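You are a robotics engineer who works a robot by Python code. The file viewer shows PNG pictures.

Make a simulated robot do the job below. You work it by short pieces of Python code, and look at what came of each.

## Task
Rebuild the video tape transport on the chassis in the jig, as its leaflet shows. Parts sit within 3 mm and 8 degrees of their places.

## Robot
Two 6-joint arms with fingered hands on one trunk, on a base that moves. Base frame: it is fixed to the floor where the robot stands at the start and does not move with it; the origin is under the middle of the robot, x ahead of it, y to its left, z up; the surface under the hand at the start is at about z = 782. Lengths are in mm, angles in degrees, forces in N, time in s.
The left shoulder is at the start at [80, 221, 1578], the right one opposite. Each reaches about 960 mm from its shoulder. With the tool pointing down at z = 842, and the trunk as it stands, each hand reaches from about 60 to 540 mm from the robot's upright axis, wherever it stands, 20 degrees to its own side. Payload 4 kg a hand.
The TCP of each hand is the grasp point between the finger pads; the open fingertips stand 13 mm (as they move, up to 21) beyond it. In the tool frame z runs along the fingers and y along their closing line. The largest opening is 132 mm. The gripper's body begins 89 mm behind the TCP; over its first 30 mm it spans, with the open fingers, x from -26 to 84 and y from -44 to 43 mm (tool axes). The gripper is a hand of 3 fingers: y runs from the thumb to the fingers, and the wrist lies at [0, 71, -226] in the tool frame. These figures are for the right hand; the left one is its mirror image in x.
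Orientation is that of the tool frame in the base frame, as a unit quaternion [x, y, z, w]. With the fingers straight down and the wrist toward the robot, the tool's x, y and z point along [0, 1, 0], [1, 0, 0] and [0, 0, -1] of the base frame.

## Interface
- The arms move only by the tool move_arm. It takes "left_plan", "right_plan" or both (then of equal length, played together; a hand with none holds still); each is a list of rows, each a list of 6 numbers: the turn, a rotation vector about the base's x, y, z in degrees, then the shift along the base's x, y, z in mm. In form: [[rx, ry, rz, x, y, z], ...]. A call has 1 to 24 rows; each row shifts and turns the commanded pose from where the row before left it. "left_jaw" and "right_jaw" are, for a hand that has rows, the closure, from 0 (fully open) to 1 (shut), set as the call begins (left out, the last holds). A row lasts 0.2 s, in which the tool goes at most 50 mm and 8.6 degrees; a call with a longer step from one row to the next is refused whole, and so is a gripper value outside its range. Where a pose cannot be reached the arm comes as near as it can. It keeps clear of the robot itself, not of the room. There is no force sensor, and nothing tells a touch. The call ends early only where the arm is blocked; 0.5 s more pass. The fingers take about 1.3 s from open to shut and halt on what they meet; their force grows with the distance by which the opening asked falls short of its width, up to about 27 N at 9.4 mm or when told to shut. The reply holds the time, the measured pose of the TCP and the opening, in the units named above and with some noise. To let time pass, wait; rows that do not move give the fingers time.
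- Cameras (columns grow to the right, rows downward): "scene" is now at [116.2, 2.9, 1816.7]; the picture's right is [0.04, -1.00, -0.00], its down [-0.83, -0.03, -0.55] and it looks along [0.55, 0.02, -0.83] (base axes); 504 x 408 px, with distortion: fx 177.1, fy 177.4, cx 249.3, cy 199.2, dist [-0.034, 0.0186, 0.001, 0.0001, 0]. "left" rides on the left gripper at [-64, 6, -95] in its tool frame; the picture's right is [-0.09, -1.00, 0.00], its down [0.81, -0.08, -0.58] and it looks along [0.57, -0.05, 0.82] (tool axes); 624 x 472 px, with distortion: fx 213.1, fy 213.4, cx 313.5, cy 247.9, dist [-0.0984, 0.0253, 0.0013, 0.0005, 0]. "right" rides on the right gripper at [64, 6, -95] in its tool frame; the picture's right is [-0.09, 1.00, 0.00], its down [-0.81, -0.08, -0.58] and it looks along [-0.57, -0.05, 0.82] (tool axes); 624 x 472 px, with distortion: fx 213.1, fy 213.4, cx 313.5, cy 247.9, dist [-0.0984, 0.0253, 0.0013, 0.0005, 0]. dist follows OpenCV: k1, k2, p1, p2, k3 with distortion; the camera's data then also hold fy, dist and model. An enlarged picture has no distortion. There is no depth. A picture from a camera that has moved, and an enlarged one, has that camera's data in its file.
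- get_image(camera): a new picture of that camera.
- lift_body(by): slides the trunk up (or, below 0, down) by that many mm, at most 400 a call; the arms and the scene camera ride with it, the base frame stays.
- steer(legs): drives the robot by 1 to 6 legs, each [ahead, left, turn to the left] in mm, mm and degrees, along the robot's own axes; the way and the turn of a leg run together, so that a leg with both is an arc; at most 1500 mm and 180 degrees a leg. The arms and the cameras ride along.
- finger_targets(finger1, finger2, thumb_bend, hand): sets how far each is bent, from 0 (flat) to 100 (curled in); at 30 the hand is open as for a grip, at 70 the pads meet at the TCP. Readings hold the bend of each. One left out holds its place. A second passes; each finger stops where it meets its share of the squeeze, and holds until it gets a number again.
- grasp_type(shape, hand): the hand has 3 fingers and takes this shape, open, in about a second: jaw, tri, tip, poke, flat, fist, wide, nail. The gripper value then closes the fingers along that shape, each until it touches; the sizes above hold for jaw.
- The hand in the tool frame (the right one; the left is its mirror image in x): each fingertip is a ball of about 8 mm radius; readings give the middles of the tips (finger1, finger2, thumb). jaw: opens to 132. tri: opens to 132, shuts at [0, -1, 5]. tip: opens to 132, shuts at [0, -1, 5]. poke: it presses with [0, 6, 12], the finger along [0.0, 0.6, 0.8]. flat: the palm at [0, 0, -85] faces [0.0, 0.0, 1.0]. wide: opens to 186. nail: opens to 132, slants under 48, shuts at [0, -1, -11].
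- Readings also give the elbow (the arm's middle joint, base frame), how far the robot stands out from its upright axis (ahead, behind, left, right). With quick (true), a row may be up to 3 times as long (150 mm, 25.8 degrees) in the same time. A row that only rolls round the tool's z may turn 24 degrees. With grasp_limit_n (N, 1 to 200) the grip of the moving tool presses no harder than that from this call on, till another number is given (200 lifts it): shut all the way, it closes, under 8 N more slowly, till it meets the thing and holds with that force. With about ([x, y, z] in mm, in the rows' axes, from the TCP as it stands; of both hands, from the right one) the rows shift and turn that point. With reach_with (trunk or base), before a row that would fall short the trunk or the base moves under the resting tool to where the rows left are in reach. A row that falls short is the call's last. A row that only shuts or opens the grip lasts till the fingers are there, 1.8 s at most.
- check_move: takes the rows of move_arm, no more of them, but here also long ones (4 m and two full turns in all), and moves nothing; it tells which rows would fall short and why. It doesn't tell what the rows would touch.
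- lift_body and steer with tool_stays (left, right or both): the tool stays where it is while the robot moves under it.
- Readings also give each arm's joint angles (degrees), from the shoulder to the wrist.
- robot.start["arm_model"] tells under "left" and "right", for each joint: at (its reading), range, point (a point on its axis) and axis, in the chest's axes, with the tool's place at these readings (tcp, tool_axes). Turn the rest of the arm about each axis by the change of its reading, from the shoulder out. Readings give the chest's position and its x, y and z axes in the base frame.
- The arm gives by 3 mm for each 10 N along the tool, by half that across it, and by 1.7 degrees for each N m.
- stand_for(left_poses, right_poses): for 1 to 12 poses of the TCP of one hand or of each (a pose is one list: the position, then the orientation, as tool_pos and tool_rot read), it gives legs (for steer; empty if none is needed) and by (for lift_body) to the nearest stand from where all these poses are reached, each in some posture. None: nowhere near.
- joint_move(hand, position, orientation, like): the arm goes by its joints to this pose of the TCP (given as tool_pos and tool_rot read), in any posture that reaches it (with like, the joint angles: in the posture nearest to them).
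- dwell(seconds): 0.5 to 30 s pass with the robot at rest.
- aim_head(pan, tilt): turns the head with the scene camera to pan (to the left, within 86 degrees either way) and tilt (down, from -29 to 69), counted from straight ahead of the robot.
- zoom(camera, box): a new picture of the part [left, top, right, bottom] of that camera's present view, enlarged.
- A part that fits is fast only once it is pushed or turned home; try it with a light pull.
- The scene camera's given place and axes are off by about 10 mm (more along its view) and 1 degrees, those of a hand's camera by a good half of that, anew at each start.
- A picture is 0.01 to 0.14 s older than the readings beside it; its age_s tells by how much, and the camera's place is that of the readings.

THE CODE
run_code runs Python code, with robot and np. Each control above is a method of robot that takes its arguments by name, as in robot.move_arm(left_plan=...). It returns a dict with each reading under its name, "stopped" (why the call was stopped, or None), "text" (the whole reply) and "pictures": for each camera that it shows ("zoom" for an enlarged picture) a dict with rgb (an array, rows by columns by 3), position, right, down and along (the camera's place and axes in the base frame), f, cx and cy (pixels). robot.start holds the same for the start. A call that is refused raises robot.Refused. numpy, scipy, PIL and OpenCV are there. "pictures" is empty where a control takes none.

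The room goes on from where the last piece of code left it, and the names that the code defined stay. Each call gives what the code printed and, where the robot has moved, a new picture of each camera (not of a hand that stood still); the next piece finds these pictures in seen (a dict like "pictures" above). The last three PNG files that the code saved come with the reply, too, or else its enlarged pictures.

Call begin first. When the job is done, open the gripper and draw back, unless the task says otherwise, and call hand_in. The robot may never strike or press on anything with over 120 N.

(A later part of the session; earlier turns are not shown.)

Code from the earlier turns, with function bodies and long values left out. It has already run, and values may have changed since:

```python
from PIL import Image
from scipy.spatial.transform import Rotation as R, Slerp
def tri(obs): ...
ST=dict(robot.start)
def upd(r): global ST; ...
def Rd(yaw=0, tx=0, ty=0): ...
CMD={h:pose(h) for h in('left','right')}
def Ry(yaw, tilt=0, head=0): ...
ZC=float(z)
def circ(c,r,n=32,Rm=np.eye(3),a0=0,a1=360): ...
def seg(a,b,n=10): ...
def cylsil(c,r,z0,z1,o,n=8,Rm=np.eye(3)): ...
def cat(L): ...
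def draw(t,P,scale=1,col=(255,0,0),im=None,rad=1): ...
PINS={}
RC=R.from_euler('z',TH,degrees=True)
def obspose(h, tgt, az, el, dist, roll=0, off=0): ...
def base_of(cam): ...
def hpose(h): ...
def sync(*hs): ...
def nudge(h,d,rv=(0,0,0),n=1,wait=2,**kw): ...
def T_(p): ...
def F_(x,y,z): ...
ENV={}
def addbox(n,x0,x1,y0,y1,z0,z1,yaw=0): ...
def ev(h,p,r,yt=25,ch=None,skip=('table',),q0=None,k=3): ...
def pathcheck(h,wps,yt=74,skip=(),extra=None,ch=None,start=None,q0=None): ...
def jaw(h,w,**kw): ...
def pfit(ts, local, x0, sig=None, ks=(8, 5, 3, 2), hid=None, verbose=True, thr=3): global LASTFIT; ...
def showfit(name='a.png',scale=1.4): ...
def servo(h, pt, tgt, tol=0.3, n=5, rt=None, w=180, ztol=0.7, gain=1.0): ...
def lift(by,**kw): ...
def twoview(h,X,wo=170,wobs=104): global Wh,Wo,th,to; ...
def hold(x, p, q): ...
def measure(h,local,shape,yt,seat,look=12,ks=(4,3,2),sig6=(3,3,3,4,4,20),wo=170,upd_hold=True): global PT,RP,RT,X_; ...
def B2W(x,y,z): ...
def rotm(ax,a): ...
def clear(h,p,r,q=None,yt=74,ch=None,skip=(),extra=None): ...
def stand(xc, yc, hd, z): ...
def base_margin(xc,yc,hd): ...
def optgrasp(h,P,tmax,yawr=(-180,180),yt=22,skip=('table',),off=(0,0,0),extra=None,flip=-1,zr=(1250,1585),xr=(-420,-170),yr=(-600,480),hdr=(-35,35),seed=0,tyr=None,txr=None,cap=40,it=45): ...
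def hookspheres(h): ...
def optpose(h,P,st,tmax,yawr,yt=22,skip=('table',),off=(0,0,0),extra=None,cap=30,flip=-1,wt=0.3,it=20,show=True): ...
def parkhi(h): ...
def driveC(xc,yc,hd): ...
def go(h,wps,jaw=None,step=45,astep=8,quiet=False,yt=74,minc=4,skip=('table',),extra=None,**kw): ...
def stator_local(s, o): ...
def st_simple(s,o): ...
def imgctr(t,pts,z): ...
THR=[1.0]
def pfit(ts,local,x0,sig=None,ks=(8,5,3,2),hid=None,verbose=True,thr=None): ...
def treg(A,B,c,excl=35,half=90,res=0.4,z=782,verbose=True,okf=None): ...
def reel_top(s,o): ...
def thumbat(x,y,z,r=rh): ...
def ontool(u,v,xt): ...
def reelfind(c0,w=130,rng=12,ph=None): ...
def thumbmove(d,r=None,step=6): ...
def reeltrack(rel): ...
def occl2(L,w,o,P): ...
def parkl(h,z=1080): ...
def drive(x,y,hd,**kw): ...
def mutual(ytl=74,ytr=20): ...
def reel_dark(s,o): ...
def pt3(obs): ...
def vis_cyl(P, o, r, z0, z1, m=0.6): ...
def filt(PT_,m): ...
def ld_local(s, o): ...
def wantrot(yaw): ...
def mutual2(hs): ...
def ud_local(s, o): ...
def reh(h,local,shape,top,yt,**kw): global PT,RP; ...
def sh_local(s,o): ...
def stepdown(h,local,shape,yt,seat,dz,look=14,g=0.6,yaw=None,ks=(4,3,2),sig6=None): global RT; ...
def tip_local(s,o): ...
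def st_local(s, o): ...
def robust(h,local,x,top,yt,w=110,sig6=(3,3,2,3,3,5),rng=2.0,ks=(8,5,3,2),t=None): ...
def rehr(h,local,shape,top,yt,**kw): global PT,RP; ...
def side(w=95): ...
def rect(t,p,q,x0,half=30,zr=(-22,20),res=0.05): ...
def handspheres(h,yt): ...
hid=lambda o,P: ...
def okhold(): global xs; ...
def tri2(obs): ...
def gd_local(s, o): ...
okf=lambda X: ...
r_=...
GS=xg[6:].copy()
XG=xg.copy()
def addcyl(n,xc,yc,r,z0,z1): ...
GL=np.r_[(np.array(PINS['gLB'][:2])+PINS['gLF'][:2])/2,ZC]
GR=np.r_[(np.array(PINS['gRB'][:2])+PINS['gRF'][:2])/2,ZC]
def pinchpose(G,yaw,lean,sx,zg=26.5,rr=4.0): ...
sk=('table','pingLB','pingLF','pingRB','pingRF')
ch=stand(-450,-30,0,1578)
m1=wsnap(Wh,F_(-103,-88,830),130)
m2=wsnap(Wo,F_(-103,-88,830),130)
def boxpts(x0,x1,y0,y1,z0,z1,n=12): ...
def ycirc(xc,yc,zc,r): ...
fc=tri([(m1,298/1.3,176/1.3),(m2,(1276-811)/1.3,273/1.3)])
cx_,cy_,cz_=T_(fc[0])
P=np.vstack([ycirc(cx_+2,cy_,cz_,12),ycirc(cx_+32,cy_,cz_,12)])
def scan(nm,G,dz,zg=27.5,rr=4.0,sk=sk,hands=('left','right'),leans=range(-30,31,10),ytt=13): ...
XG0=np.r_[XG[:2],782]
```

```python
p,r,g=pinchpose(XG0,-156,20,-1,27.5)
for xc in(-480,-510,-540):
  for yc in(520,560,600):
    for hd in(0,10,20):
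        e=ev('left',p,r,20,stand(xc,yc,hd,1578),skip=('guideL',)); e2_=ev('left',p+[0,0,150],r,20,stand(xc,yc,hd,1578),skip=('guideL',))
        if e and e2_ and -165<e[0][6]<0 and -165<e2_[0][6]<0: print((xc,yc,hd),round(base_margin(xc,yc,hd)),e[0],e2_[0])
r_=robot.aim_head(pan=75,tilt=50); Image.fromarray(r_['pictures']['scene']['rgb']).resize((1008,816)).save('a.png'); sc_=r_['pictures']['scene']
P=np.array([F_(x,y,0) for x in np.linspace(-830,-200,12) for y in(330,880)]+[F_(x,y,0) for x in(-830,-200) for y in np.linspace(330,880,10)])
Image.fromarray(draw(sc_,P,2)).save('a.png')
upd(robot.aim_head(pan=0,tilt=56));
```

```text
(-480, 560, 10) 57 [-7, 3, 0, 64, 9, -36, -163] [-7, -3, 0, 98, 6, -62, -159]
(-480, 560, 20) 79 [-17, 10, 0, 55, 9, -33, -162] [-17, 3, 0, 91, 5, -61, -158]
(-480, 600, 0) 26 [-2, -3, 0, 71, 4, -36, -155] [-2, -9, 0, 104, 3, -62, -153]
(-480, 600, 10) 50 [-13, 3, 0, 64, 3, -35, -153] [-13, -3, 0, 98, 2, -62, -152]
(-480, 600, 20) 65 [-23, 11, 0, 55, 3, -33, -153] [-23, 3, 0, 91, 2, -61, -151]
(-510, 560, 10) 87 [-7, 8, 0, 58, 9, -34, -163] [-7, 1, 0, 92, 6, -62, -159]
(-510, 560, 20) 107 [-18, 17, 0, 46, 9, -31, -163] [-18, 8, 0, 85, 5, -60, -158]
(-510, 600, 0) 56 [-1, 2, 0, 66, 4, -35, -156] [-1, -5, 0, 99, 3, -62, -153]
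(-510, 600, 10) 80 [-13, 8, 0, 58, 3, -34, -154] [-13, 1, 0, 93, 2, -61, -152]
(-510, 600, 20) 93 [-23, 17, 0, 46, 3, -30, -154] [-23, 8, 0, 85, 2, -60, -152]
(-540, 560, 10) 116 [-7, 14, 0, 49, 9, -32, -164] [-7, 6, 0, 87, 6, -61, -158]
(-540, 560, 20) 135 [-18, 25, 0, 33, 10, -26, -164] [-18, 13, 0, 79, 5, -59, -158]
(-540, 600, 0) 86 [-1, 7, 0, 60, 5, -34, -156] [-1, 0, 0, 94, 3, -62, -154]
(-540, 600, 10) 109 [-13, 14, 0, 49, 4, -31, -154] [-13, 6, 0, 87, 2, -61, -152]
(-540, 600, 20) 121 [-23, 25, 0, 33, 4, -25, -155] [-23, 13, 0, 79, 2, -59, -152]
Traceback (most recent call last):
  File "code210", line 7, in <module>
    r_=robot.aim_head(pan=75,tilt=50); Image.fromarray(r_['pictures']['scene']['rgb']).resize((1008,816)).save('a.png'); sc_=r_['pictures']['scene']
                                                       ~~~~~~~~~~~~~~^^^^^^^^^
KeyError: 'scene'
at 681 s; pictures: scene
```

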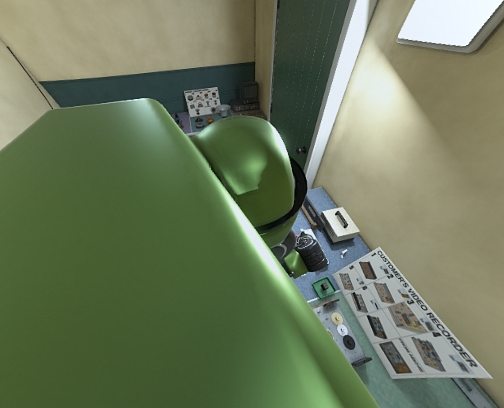

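```python
upd(robot.aim_head(pan=0,tilt=56))
sync()
cands=[]
for yaw in range(-120,-19,10):
  for tilt,head in((10,0),(20,60),(25,90),(25,130)):
    r=Ry(yaw,tilt,head); p=B2W(250,420,1080); pc=pathcheck('left',[(p,r)],24,('table',))
    if pc[0][1]>3:
        al=r.apply([0.57,-0.05,0.82]); d=F_(-520,700,0)-p; cands.append((round(float(al@d/np.linalg.norm(d)),2),yaw,tilt,head,pc))
cands.sort(reverse=True); print(cands[:3])
_,yaw,tilt,head,_=cands[0]
go('left',[(B2W(250,420,1080),Ry(yaw,tilt,head))],yt=24)
c=base_of('left')
P=np.array([F_(x,y,0) for x in np.linspace(-850,-170,14) for y in(300,900)]+[F_(x,y,0) for x in(-850,-170) for y in np.linspace(300,900,12)])
Image.fromarray(draw(c,P,1.6)).save('a.png')
```

```text
[(0.83, -120, 25, 130, [((227.8, 'other', 'finger'), 12)]), (0.82, -110, 25, 130, [((227.6, 'other', 'finger'), 12)]), (0.81, -100, 25, 130, [((227.5, 'other', 'finger'), 12)])]
left at [ 411.79  132.39 1082.95] err [ 2.16 -1.81  2.95] [-0.22 -0.44 -0.23] w 30.3 q [19, -28, 0, 133, -44, -75, -152] t 684.4
   clearance (227.8, 'other', 'finger')
at 684 s; pictures: scene, left, a.png
```

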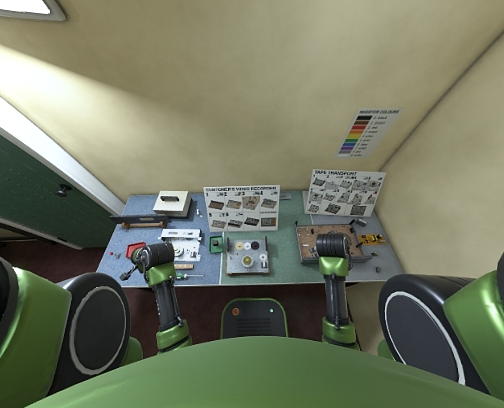

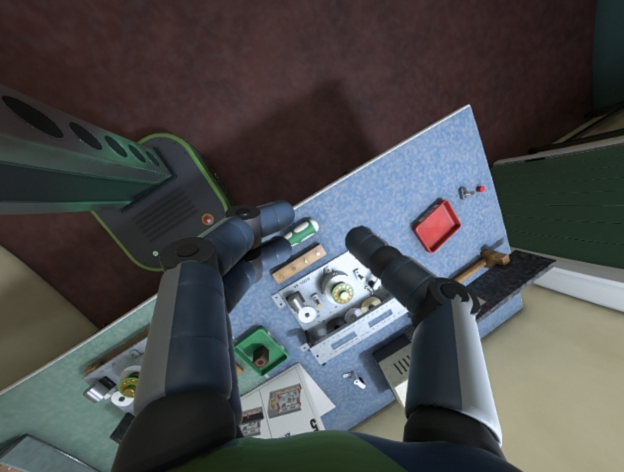

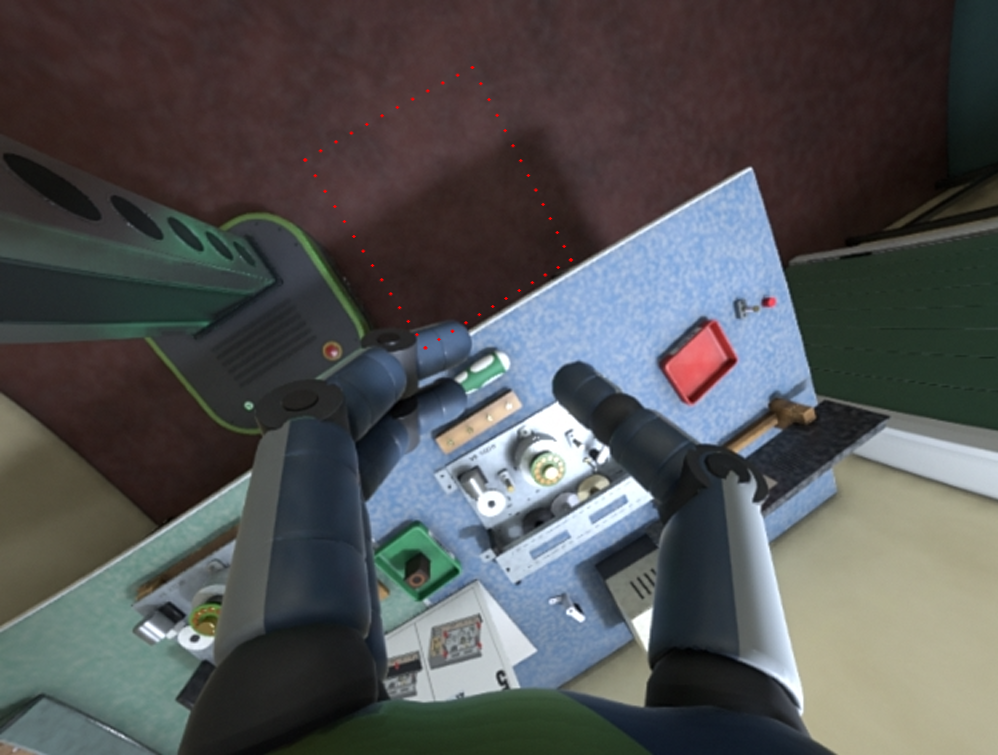

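```python
go('left',[parkl('left')],yt=24)
driveC(-520,300,0); driveC(-510,600,10)
pg,rg,gg=pinchpose(XG0,-156,20,-1,27.5)
wl=[(pg+[0,0,170],rg),(pg+[0,0,45],rg)]
print(pathcheck('left',wl,24,()))
go('left',wl,yt=24,skip=())
THR[0]=1.5
xg,p,q,pt=robust('left',gd_local,np.r_[XG[:6],GS],GS[0],23,w=130,rng=2.5,sig6=(4,4,2,.001,.001,5)); showfit('a.png',1.3)
```

```text
left at [ 509.5    22.06 1083.64] err [1.52 1.12 3.64] [-0.19 -0.41  0.06] w 30.3 q [4, -27, 0, 136, -36, -82, -114] t 686.1
   clearance (228.3, 'other', 'finger')
base [96.1, 18.7, 4.2] t 688.6 L [ 420.83  339.29 1084.68] R [ 459.48 -258.71 1080.24]
base [91.0, 322.6, 14.2] t 690.9 L [ 352.86  692.75 1084.32] R [ 496.57  111.91 1080.8 ]
[((151.7, 'guideL', 'finger'), 13), ((27.7, 'guideL', 'finger'), 18)]
left at [556.01 512.94 861.18] err [-0.15  1.53  0.67] [-0.16  0.18  0.03] w 30.3 q [-13, 4, 0, 72, 3, -44, -153] t 693.8
   clearance (27.7, 'guideL', 'finger')
 x [556.53 513.21 781.36   0.    -0.    -4.47] top in tool [-13.85  -9.87  45.08] n 88 score 64 w 30.3
at 694 s; pictures: scene, right, left, a.png
```

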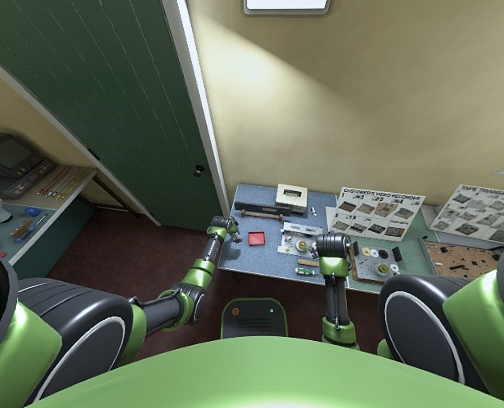

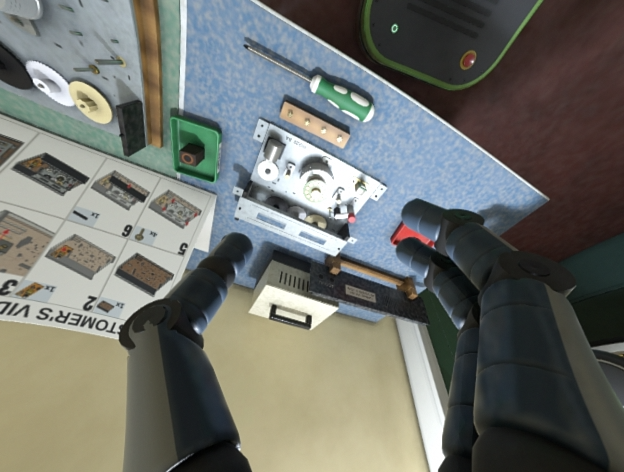

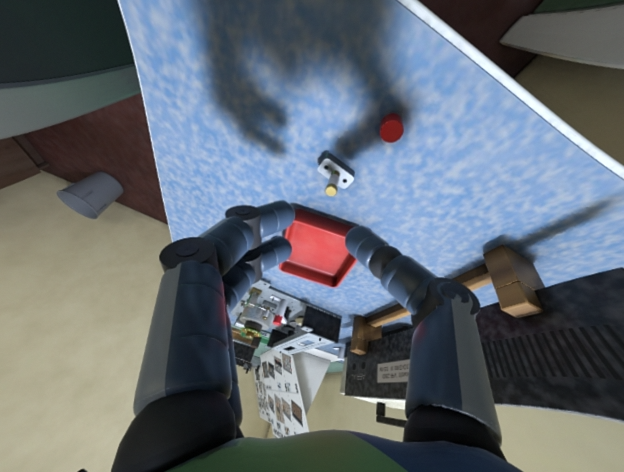

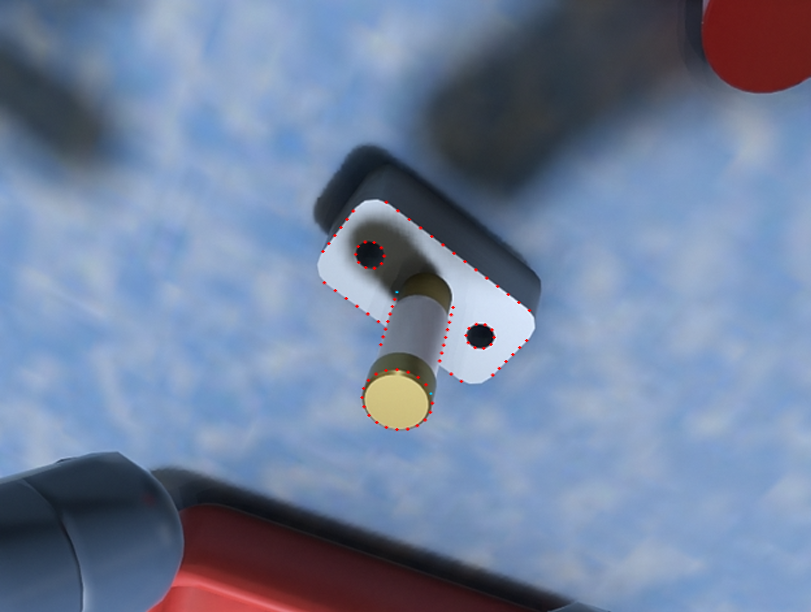

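```python
def gd_local(s,o):
    # s = top, cap r, base top, half length, half width, hole x, roller r, base bottom
    def E_(s):
        E=[circ([sg*s[5],0,s[2]],1.85,10) for sg in(1,-1)]+[seg([-11,k*s[4],s[2]],[11,k*s[4],s[2]],14) for k in(1,-1)]+[seg([k*s[3],-3.8,s[2]],[k*s[3],3.8,s[2]],6) for k in(1,-1)]
        if abs(o[1])>0.25*o[2]+7: E.append(seg([-11,np.sign(o[1])*s[4],s[7]],[11,np.sign(o[1])*s[4],s[7]],10))
        if abs(o[0])>0.25*o[2]+14: E.append(seg([np.sign(o[0])*s[3],-3.8,s[7]],[np.sign(o[0])*s[3],3.8,s[7]],5))
        return cat(E)
    E=filt(E_(s),vis_cyl(E_([31.6,4.2,9,14.1,7.07,9.05,3.6,0])[0],o,4.2,9,31.6,0.5))
    out=[circ([0,0,s[0]],s[1],20),E]
    if np.hypot(o[0],o[1])>0.3*o[2]: out+=cylsil([0,0,0],s[6],13,23,o,8)
    return cat(out)
GS=np.array([31.65,4.23,8.97,14.09,7.07,9.05,3.6,0.0]); t=LASTFIT[0][0]
x=pfit([t],gd_local,np.r_[xg[:6],GS],[3,3,2,.001,.001,5,1,.3,.001,.3,.3,.001,.5,1],(3,2)); print(x[6:]); GS[6]=x[12]; GS[1]=x[7]
xg=np.r_[x[:6],GS]
jaw('left',14,grasp_limit_n=5)
ZG=26.5; kg=dict(w=120,sig6=(3,3,2,.001,.001,5))
for hh in (24,10):
    xg,p,q,pt=robust('left',gd_local,xg,ZG,15,**kg)
    d=pt+[0,0,hh]-q.apply(gg)-p; print('d',d); nudge('left',d,n=max(1,int(np.linalg.norm(d)/7)))
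xg,p,q,pt=robust('left',gd_local,xg,ZG,15,**kg); showfit('a.png',1.3); print(gg,(rg*q.inv()).as_rotvec(degrees=True),pt-q.apply(gg)-p)
```

```text
pose [556.55 513.21 781.33   0.    -0.    -4.38  31.66   4.19   8.97  14.12   7.07   9.05   3.66   0.35] sd [0.17 0.5  0.85 0.   0.   0.26] n [97] med px 0.16 inl 0.96
[31.66  4.19  8.97 14.12  7.07  9.05  3.66  0.35]
ask 14 w 13.5 [[-12.9, 15.6, 5.1], [12.0, 14.8, 4.9], [-0.1, -15.6, 4.2]]
 x [556.6  513.26 781.67   0.    -0.    -4.37] top in tool [-15.44 -10.36  49.08] n 96 score 74 w 13.5
d [  2.69  -3.35 -22.46]
 x [556.92 513.6  782.03   0.    -0.    -4.46] top in tool [-11.49  -5.44  25.67] n 97 score 72 w 14.3
d [  1.3   -0.67 -12.41]
 x [555.56 514.08 782.56   0.    -0.    -4.5 ] top in tool [-9.11 -1.46 14.46] n 94 score 72 w 14.3
[-6.12 -0.2   4.5 ] [ 0.2  -0.21 -0.04] [ -0.7   -0.35 -10.44]
at 697 s; pictures: scene, left, a.png
```

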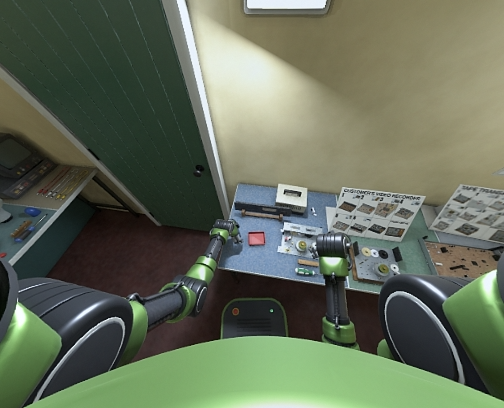

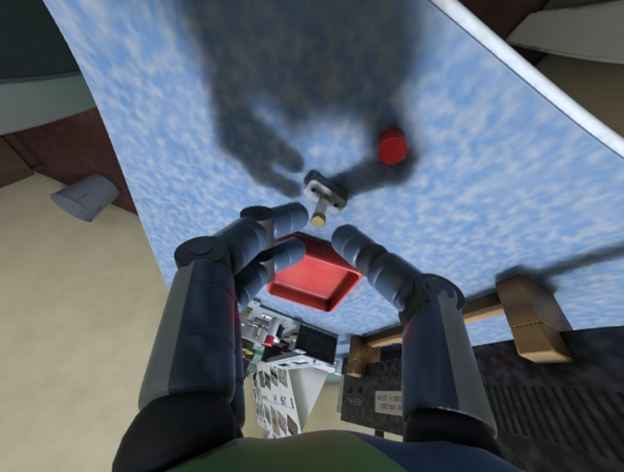

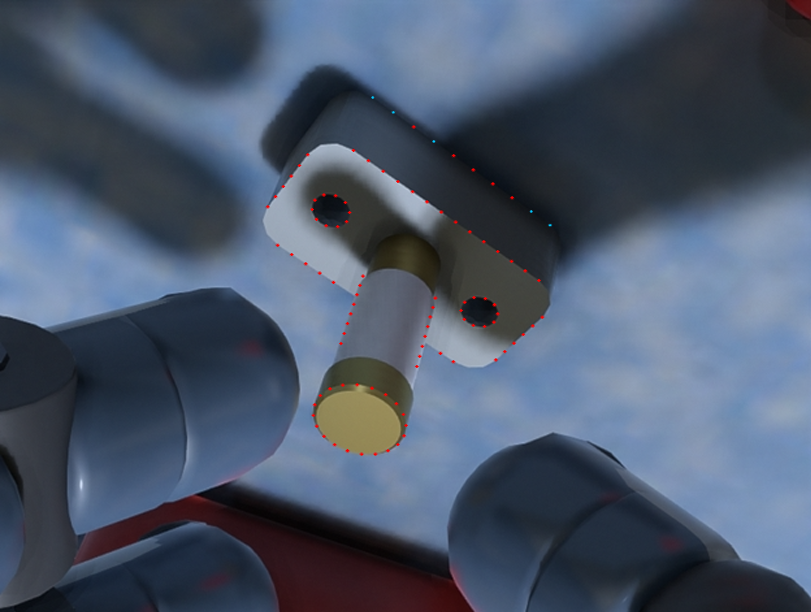

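```python
for i in range(3):
    d=pt-q.apply(gg)-p; 
    if i and np.hypot(*d[:2])<0.45 and abs(d[2])<0.8: break
    if i: d*=0.6
    print('d',d); nudge('left',d,n=max(1,int(np.linalg.norm(d)/5)))
    xg,p,q,pt=robust('left',gd_local,xg,ZG,15,**kg)
showfit('b.png',1.1)
kg2=dict(w=120,sig6=(3,3,2,4,4,10))
jaw('left',7)
xg,p,q,pt=robust('left',gd_local,xg,ZG,11.5,**kg2); showfit('a.png',1.1)
```

```text
d [ -0.7   -0.35 -10.44]
 x [557.75 514.95 781.03   0.    -0.    -4.53] top in tool [-6.28 -1.05  3.37] n 94 score 68 w 14.3
d [0.47 0.5  0.51]
 x [557.62 514.18 782.45   0.    -0.    -4.55] top in tool [-5.76 -0.59  4.21] n 97 score 71 w 14.3
d [ 0.31 -0.04  0.18]
 x [556.76 514.13 782.35   0.    -0.    -4.45] top in tool [-6.38 -0.35  4.82] n 96 score 73 w 14.3
ask 7 w 6.6 [[-12.2, 11.3, 4.9], [12.2, 11.0, 4.7], [0.1, -11.4, 3.9]]
 x [557.35 514.29 782.21   0.13  -0.08  -6.04] top in tool [-6.23 -0.8   4.92] n 89 score 63 w 6.6
at 701 s; pictures: scene, left, b.png, a.png
```

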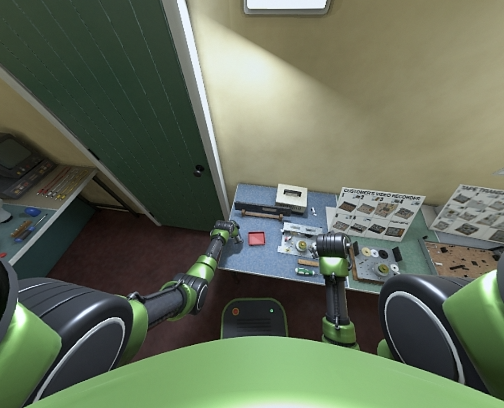

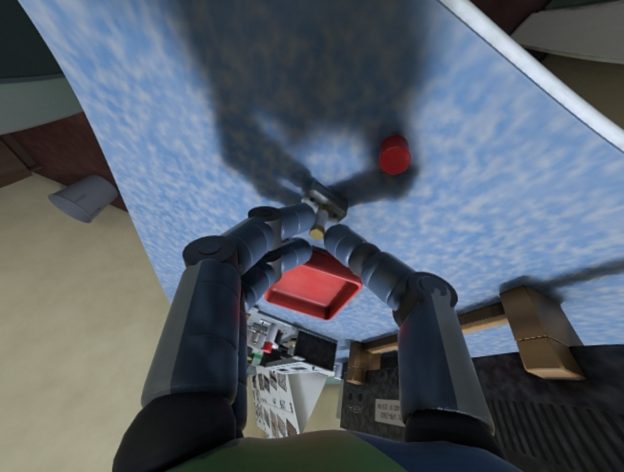

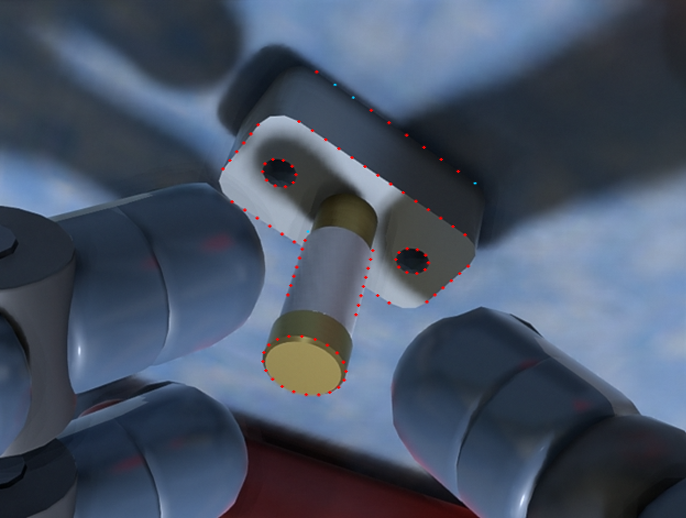

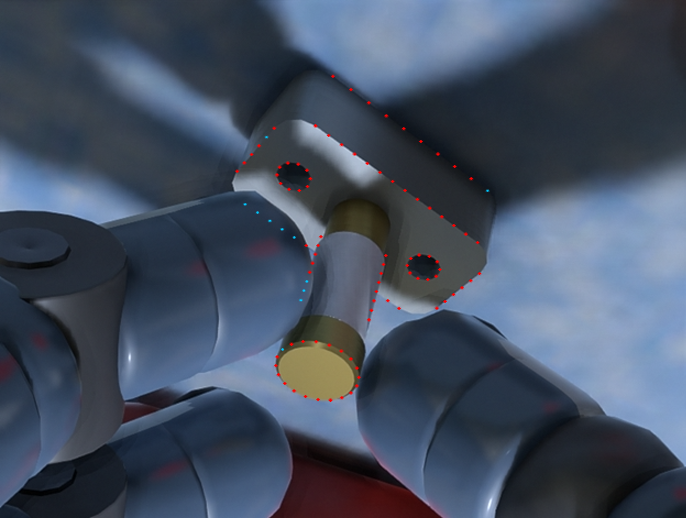

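```python
jaw('left',0,grasp_limit_n=5)
xg,p,q,pt=robust('left',gd_local,xg,ZG,10,w=120,sig6=(3,3,2,5,5,15),rng=1.5); PT,RP=hold(xg,p,q); showfit('b.png',1.1)
nudge('left',np.array([0,0,5.]),n=2)
kg2=dict(w=120,sig6=(3,3,2,5,5,10),rng=1)
xg=rehr('left',gd_local,GS,ZG,10,**kg2); 
upd(robot.dwell(seconds=2)); xg=rehr('left',gd_local,GS,ZG,10,**kg2); showfit('a.png',1.1); print(ST['left_fingertips'])
```

```text
ask 0 w 0.0 [[-11.9, 9.0, 5.1], [11.9, 2.7, 4.2], [-0.3, -8.3, 2.8]]
 x [559.24 514.89 784.3    0.99  -4.91 -11.01] top in tool [-5.97 -0.18  3.  ] n 73 score 48 w 0.0
 x [558.48 513.66 788.22   0.84  -5.8  -10.47] top in tool [-6.01 -0.28  3.62] n 77 score 55 w 0.0
 x [558.44 513.68 788.21   0.84  -5.6  -10.55] top in tool [-6.   -0.34  3.61] n 75 score 54 w 0.0
[[-11.9, 9.0, 5.1], [11.9, 2.7, 4.2], [0.7, -7.7, 3.8]]
at 705 s; pictures: scene, left, b.png, a.png
```

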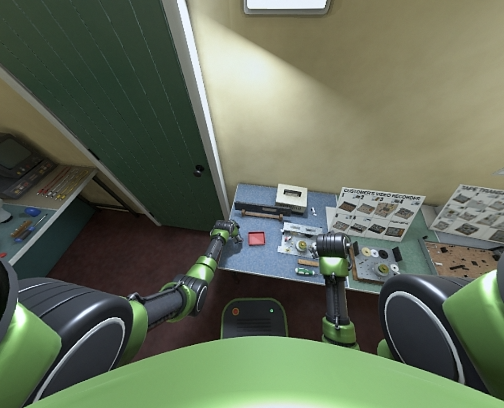

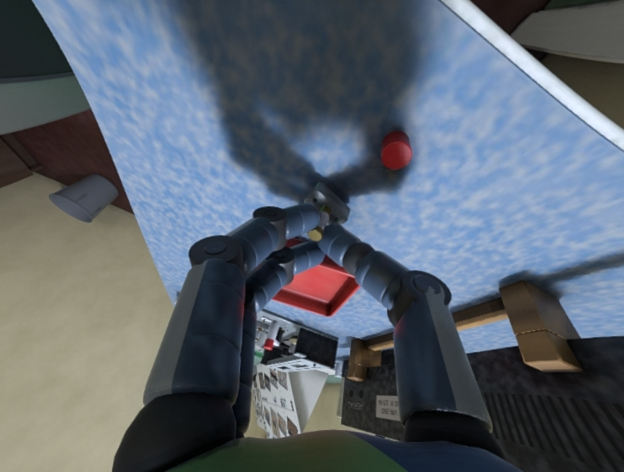

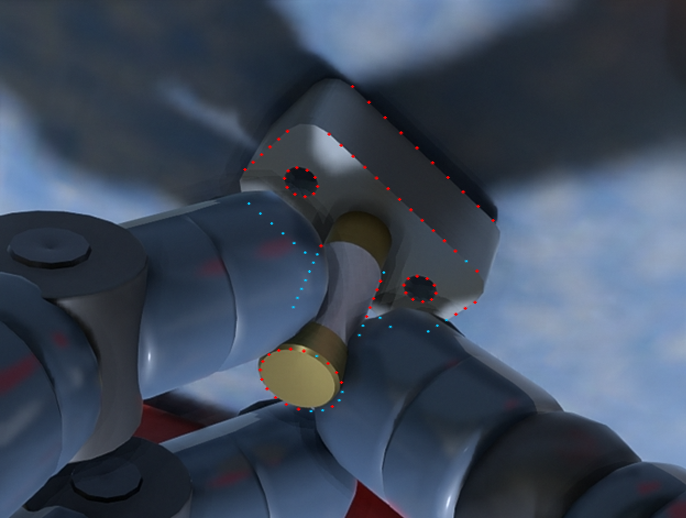

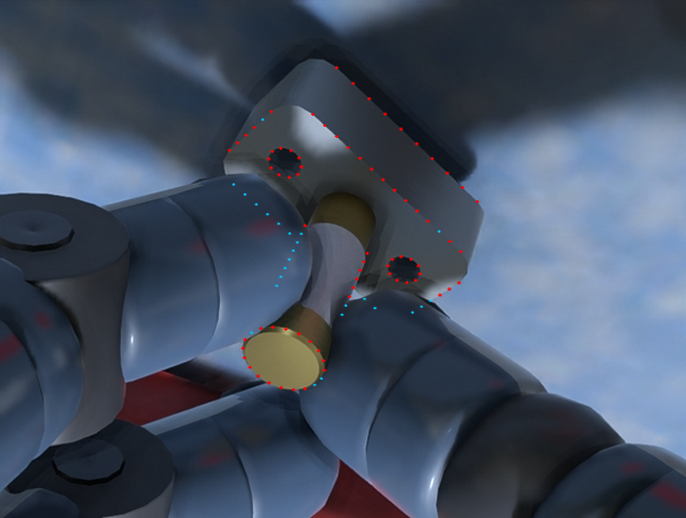

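```python
for i in range(2):
    rows=[[0,0,0,0,0,8],[0,0,0,0,0,-8],[0,0,0,0,0,0],[0,0,0,0,6,0],[0,0,0,0,-6,0],[0,0,0,0,0,0]]*4
    upd(robot.move_arm(left_plan=rows)); xg=rehr('left',gd_local,GS,ZG,10,**kg2); print(ST['time_s'],ST['left_fingertips'])
showfit('a.png',1.1)
THG=np.degrees(np.arctan2(*(np.array(PINS['gRB'][:2])-PINS['gRF'][:2])[::-1])); print(THG)
RT=wantrot(THG)
for dz in(10,7,3,0): print(dz,ev('left',GR+[0,0,dz]-RT.apply(PT),RT,10,stand(-450,-30,0,1578),skip=sk),clear('left',GR+[0,0,dz]-RT.apply(PT),RT,None,13,None,sk)[0])
```

```text
x [557.29 514.93 791.34   1.23  -4.08 -11.27] top in tool [-5.97 -0.64  3.53] n 77 score 56 w 0.0
710.5 [[-11.9, 9.0, 5.1], [11.9, 2.7, 4.2], [0.7, -7.7, 3.8]]
 x [558.57 515.33 790.84   1.21  -4.02 -11.36] top in tool [-5.98 -0.65  3.44] n 75 score 54 w 0.0
715.6 [[-11.9, 9.0, 5.1], [11.9, 2.7, 4.2], [0.7, -7.7, 3.8]]
3.9081813893962876
10 ([-39, -7, 0, 84, -24, -58, -89], [(11.0, 'drum4', 'finger'), (11.0, 'drum5', 'finger'), (11.1, 'motor1', 'finger')]) (10.3, 'motor1', 'finger')
7 ([-39, -7, 0, 83, -24, -57, -89], [(8.8, 'motor1', 'finger'), (8.8, 'motor2', 'finger'), (9.4, 'drum4', 'finger')]) (7.8, 'motor1', 'finger')
3 ([-39, -7, 0, 82, -24, -57, -89], [(6.2, 'motor1', 'finger'), (6.2, 'motor2', 'finger'), (7.9, 'drum4', 'finger')]) (4.7, 'motor1', 'finger')
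0 ([-39, -7, 0, 81, -25, -56, -88], [(4.3, 'motor1', 'finger'), (4.3, 'motor2', 'finger'), (6.2, 'motor0', 'finger')]) (2.8, 'motor1', 'finger')
at 716 s; pictures: scene, a.png
```

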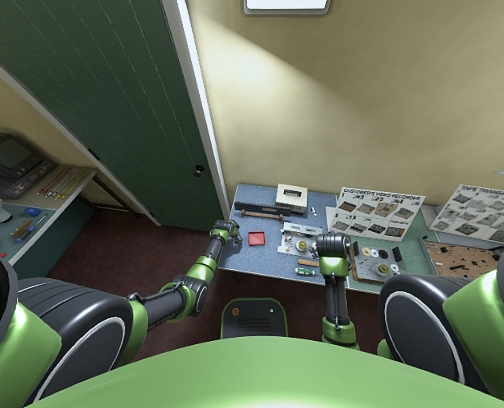

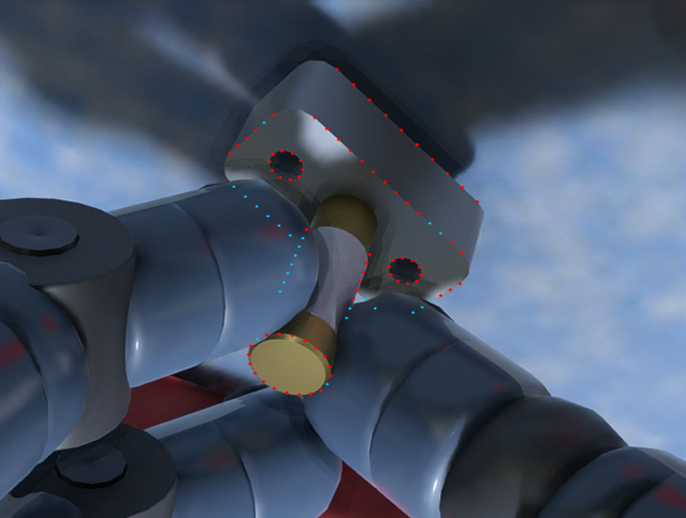

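```python
ENV.pop('guideL',None); sync('left'); p,q=CMD['left']
def exload(pts): return np.array([np.r_[PT+RP.apply(a[:3]),a[3]] for a in np.array(pts,float)])
ex=exload([[-8,0,5,8.5],[8,0,5,8.5]])
rc_=wantrot(-3)
go('left',[(p+[0,0,60],None),(B2W(420,100,950),rc_)],yt=10,step=20,astep=3,extra=ex,skip=(),minc=0)
xg=rehr('left',gd_local,GS,ZG,10,**kg2)
driveC(-520,300,0); xg=rehr('left',gd_local,GS,ZG,10,**kg2)
driveC(-450,-30,0); xg=rehr('left',gd_local,GS,ZG,10,**kg2); showfit('a.png',1.1)
RT=wantrot(THG); pt=GR+[0,0,45]-RT.apply(PT)
for az in(10,20,30):
  for el in(15,25):
    for roll in(10,30):
        po,ro=obspose('right',GR+[0,0,20],az,el,270,roll); e=ev('right',po,ro,50)
        if e: print(az,el,roll,e[0],e[1][0],round(mutual2([('left',pt,RT,12),('right',po,ro,50)])),round(mutual2([('left',pt-[0,0,40],RT,12),('right',po,ro,50)])))
```

```text
left at [473.79 521.95 948.27] err [ 0.15 -1.02 -1.73] [ 0.17  0.13 -0.01] w 0.0 q [-11, -10, 0, 102, 0, -63, -144] t 718.1
   clearance (19.8, 'table', 'load')
 x [470.78 525.89 916.81   0.45   0.11  -2.93] top in tool [-5.92 -0.69  3.42] n 78 score 61 w 0.0
base [100.2, 18.3, 3.7] t 720.4 L [511.28 148.95 948.08] R [ 460.51 -255.53 1081.25]
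 x [509.04 153.19 916.48   0.44   0.05 -13.23] top in tool [-5.82 -0.71  3.57] n 78 score 59 w 0.0
base [194.7, -308.5, 4.4] t 723.2 L [ 606.03 -172.92  947.87] R [ 559.22 -577.16 1080.76]
 x [ 603.76 -168.62  916.38    0.32    0.    -12.73] top in tool [-5.91 -0.7   3.45] n 72 score 54 w 0.0
10 15 10 [-95, -19, 0, 88, -33, -108, 16] (82.9, 'jig', 'finger') 109 95
10 15 30 [-94, -26, 0, 95, -28, -92, 30] (79.5, 'jig', 'finger') 98 88
10 25 10 [-84, -21, 0, 99, -31, -109, -1] (94.1, 'jig', 'finger') 71 68
10 25 30 [-80, -28, 0, 105, -24, -93, 11] (89.5, 'jig', 'finger') 80 72
20 15 10 [-96, -26, 0, 93, -37, -101, 11] (74.1, 'jig', 'finger') 109 100
20 15 30 [-92, -33, 0, 98, -33, -84, 22] (69.7, 'jig', 'finger') 96 93
20 25 10 [-83, -27, 0, 103, -36, -101, -9] (87.2, 'jig', 'finger') 92 91
20 25 30 [-74, -34, 0, 108, -28, -84, -2] (81.5, 'jig', 'finger') 80 84
30 15 10 [-95, -33, 0, 96, -43, -92, 5] (69.4, 'jig', 'finger') 108 99
30 15 30 [-80, -39, 0, 101, -39, -69, 8] (63.4, 'jig', 'finger') 96 93
30 25 10 [-78, -34, 0, 106, -41, -89, -18] (83.8, 'jig', 'finger') 92 90
30 25 30 [-60, -39, 0, 110, -31, -71, -21] (76.5, 'jig', 'finger') 79 84
at 723 s; pictures: scene, right, left, a.png
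```

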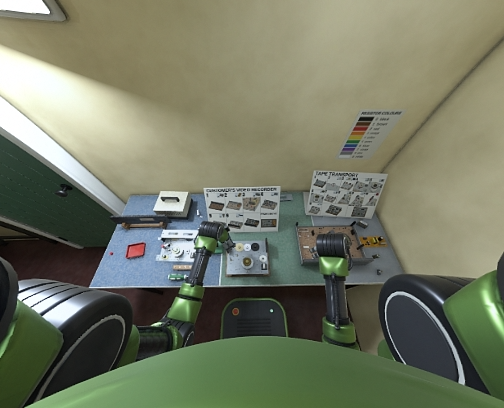

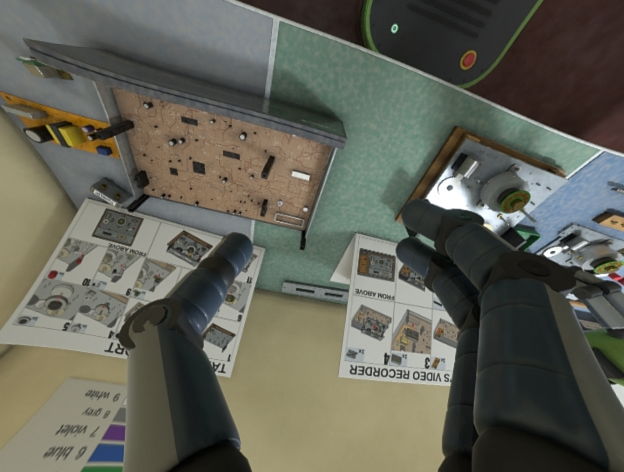

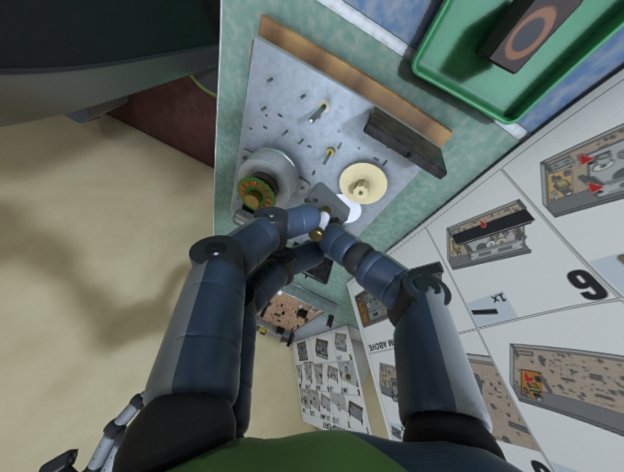

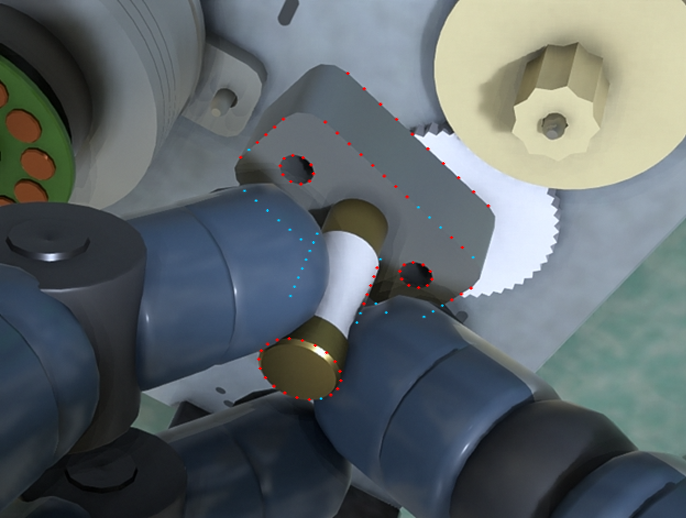

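```python
po,ro=obspose('right',GR+[0,0,20],20,17,270,12)
go('left',[(pt+[0,0,45],RT),(pt,RT)],yt=10,step=20,astep=3,extra=ex)
wpr=[([450,-490,1000],Ry(115,30,20)),(po,ro)]
print(pathcheck('right',wpr,50,('table',)),mutual2([('left',pt,RT,12),('right',np.array(wpr[0][0],float),wpr[0][1],50)]))
go('right',wpr,yt=50)
x=measure('left',gd_local,GS,10,GR,look=10,ks=(8,5,3,2),sig6=(3,3,3,4,4,8),wo=120); showfit('a.png',1.3)
```

```text
left at [ 559.31 -304.1   894.3 ] err [-0.63  0.85  2.17] [-0.06  0.05 -0.13] w 0.0 q [-40, -10, 0, 92, -22, -64, -92] t 725.9
   clearance (18.4, 'drum3', 'load')
[((129.0, 'vcrfront', 'finger'), 11), ((75.9, 'jig', 'finger'), 14)] 143.32348576802343
right at [ 413.46 -346.86  880.01] err [ 1.74  0.44 -2.29] [-0.14 -0.06  0.19] w 80.2 q [-95, -27, 0, 96, -35, -100, 10] t 729.3
   clearance (75.9, 'jig', 'finger')
marks 10 9
part-seat [-2.3   0.79 46.  ] tilt [0.47 0.16] yaw 3.7 slip [ 0.12 -0.1  -0.27] n [71, 64] score 97 w 0.0
at 729 s; pictures: scene, right, left, a.png
```

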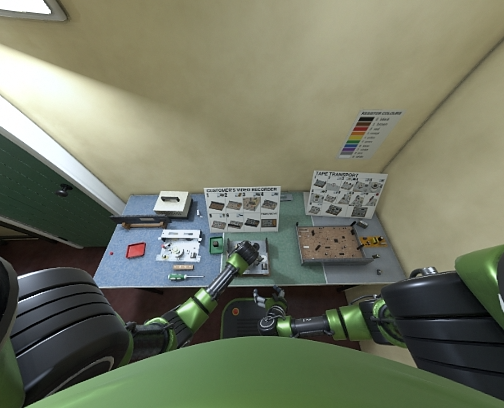

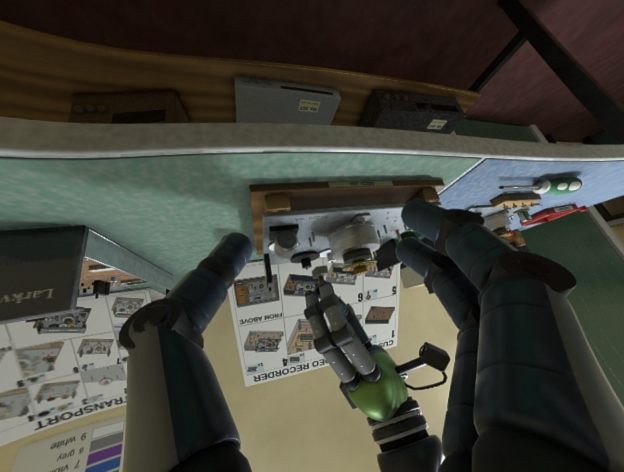

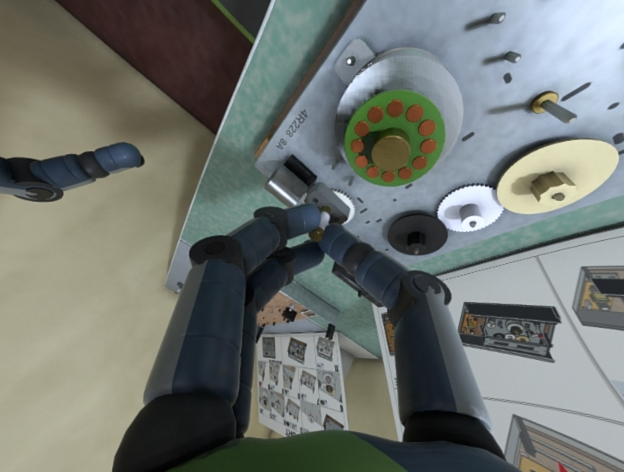

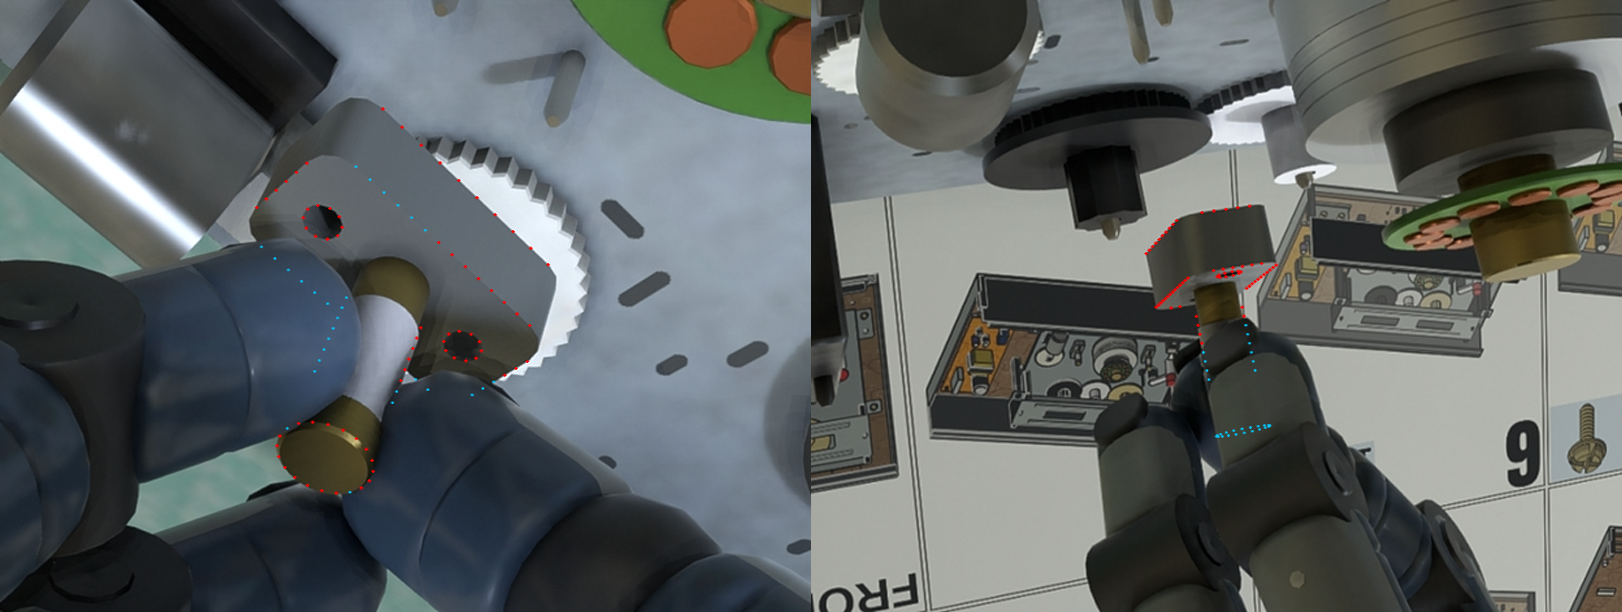

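```python
def pincheck(names):
    out=[]
    for t,nm in((th,'hand'),(to,'obs')):
        for n in names:
            P_=PINS[n]; loc=lambda s,o:cat(cylsil([0,0,0],P_[3],2,P_[2]-ZC-2.5,o,8))
            try:
                x=pfit([t],loc,[P_[0],P_[1],ZC,0,0,0,0],[1,1,.001,.001,.001,.001,.001],(4,3,2),None,False); out.append('%s %s %s n%d'%(nm,n,np.round(x[:2]-P_[:2],2),LASTFIT[0][2].sum()))
            except Exception as e: out.append('%s %s -'%(nm,n))
    print(' | '.join(out))
km=dict(look=4,ks=(6,4,3,2),sig6=(3,3,3,4,4,8),wo=120)
RT=wantrot(THG)
W_=servo('left',PT,GR+[0,0,27],rt=RT,tol=0.6,ztol=1,gain=0.7,n=2)
x=measure('left',gd_local,GS,10,GR,**km); RT=wantrot(THG); pincheck(['gRB','gRF'])
W_=servo('left',PT,GR+[0,0,16],rt=RT,tol=0.4,ztol=1,gain=0.6,n=4)
x=measure('left',gd_local,GS,10,GR,**km); showfit('a.png',1.3); pincheck(['gRB','gRF'])
```

```text
servo err [  2.3   -0.79 -18.99] rot [-0.47 -0.16  0.22] marks 10
 servo err [ 0.6  -0.92  0.55] rot [ 0.06 -0.17 -0.19] marks 7
 servo err [ 0.82 -1.06  0.67] rot [ 0.05 -0.18 -0.18] marks 7
marks 7 9
part-seat [-0.84  1.13 26.32] tilt [0.14 0.2 ] yaw 4.1 slip [-0.01  0.07  0.  ] n [76, 60] score 93 w 0.0
hand gRB [ 0.21 -0.21] n14 | hand gRF [-0.08  0.4 ] n16 | obs gRB [0.05 0.06] n16 | obs gRF [0.07 0.06] n16
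 servo err [  0.83  -1.08 -10.33] rot [-0.19 -0.21 -0.23] marks 7
 servo err [-1.07  1.33 -0.37] rot [-0.34  0.14 -0.28] marks 6
 servo err [-0.7  -0.39  0.37] rot [0.3  0.23 0.3 ] marks 5
 servo err [ 0.78 -0.38  0.03] rot [-0.2  -0.41 -0.18] marks 5
 servo err [0.05 0.61 0.3 ] rot [ 0.16  0.17 -0.16] marks 5
marks 5 9
part-seat [-0.05 -0.53 15.76] tilt [-0.18 -0.23] yaw 4.0 slip [0.   0.05 0.07] n [69, 60] score 87 w 0.0
hand gRB [0.06 0.04] n2 | hand gRF [-0.05  0.24] n10 | obs gRB [ 0.07 -0.03] n13 | obs gRF [ 0.06 -0.05] n16
at 734 s; pictures: scene, left, a.png
```

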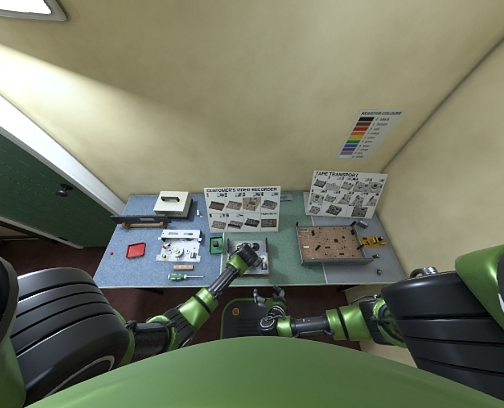

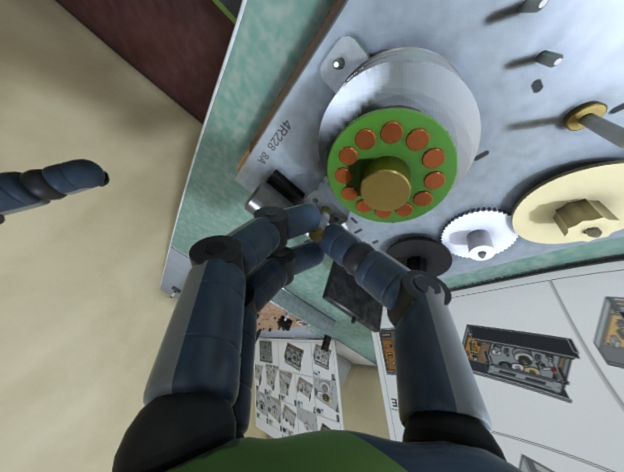

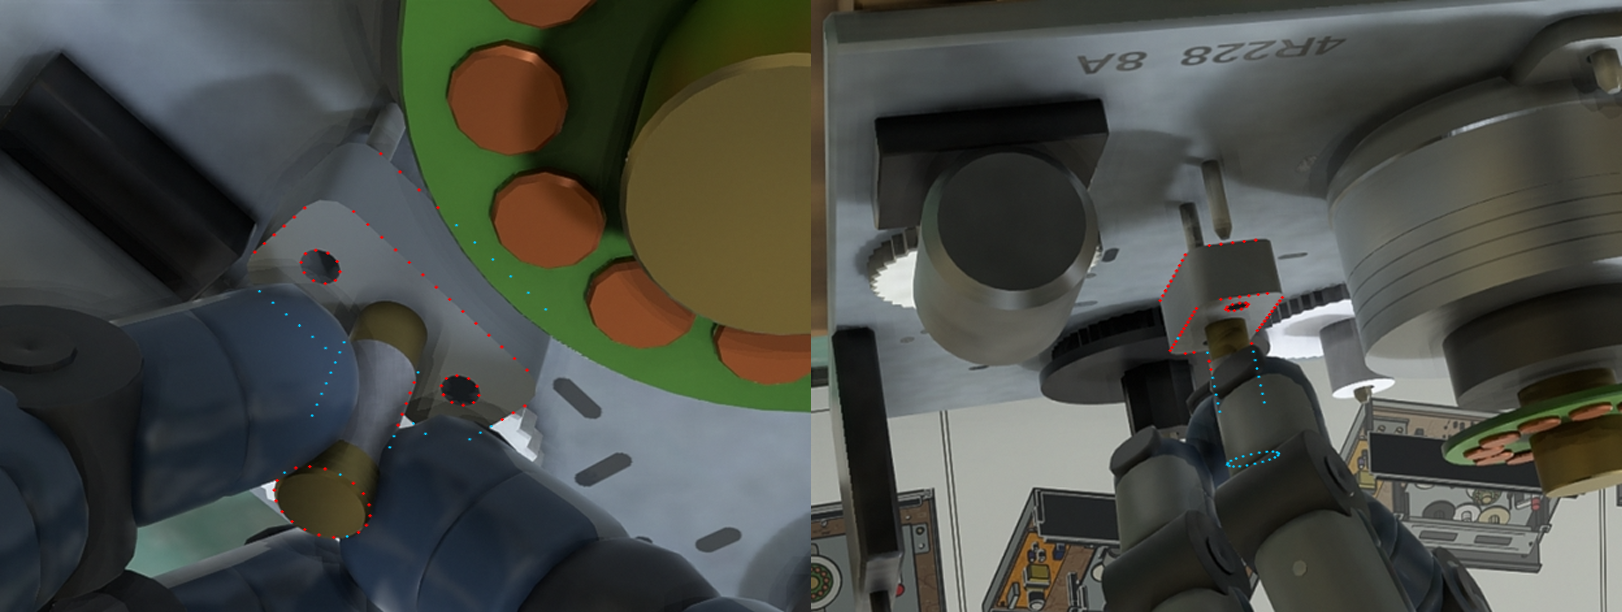

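```python
def stepd(h,local,shape,yt,seat,dz,yaw=None,g=0.6,**km):
    x=X_; d=np.r_[(seat[:2]-x[:2])*g,-dz]; rv=np.zeros(3)
    if yaw is not None:
        e=(yaw-x[5]+90)%180-90
        if abs(e)>0.6: rv[2]=e*g
    p,q=hpose(h); d=d+(q.apply(PT)-(R.from_rotvec(rv,degrees=True)*q).apply(PT))
    nudge(h,d,rv,n=max(1,int(np.ceil(dz/2.5))))
    return measure(h,local,shape,yt,seat,**km)
for dz in (2,3,3):
    z0=X_[2]; x=stepd('left',gd_local,GS,10,GR,dz,THG,**km)
    if z0-x[2]<dz-1.5 or np.abs(x[3:5]).max()>3: print('check'); break
showfit('a.png',1.3)
```

```text
marks 4 8
part-seat [ 0.37  0.59 13.8 ] tilt [-0.16 -0.15] yaw 4.0 slip [ 0.07 -0.1  -0.19] n [67, 61] score 80 w 0.0
marks 3 7
part-seat [ 0.28 -0.66 11.75] tilt [0.8  2.15] yaw 5.0 slip [-0.12  0.18  0.34] n [58, 47] score 60 w 0.0
marks 2 8
part-seat [-1.04 -0.07  7.68] tilt [-0.94 -0.24] yaw 2.6 slip [ 0.12 -0.67 -0.29] n [51, 61] score 64 w 0.0
at 737 s; pictures: scene, left, a.png
```

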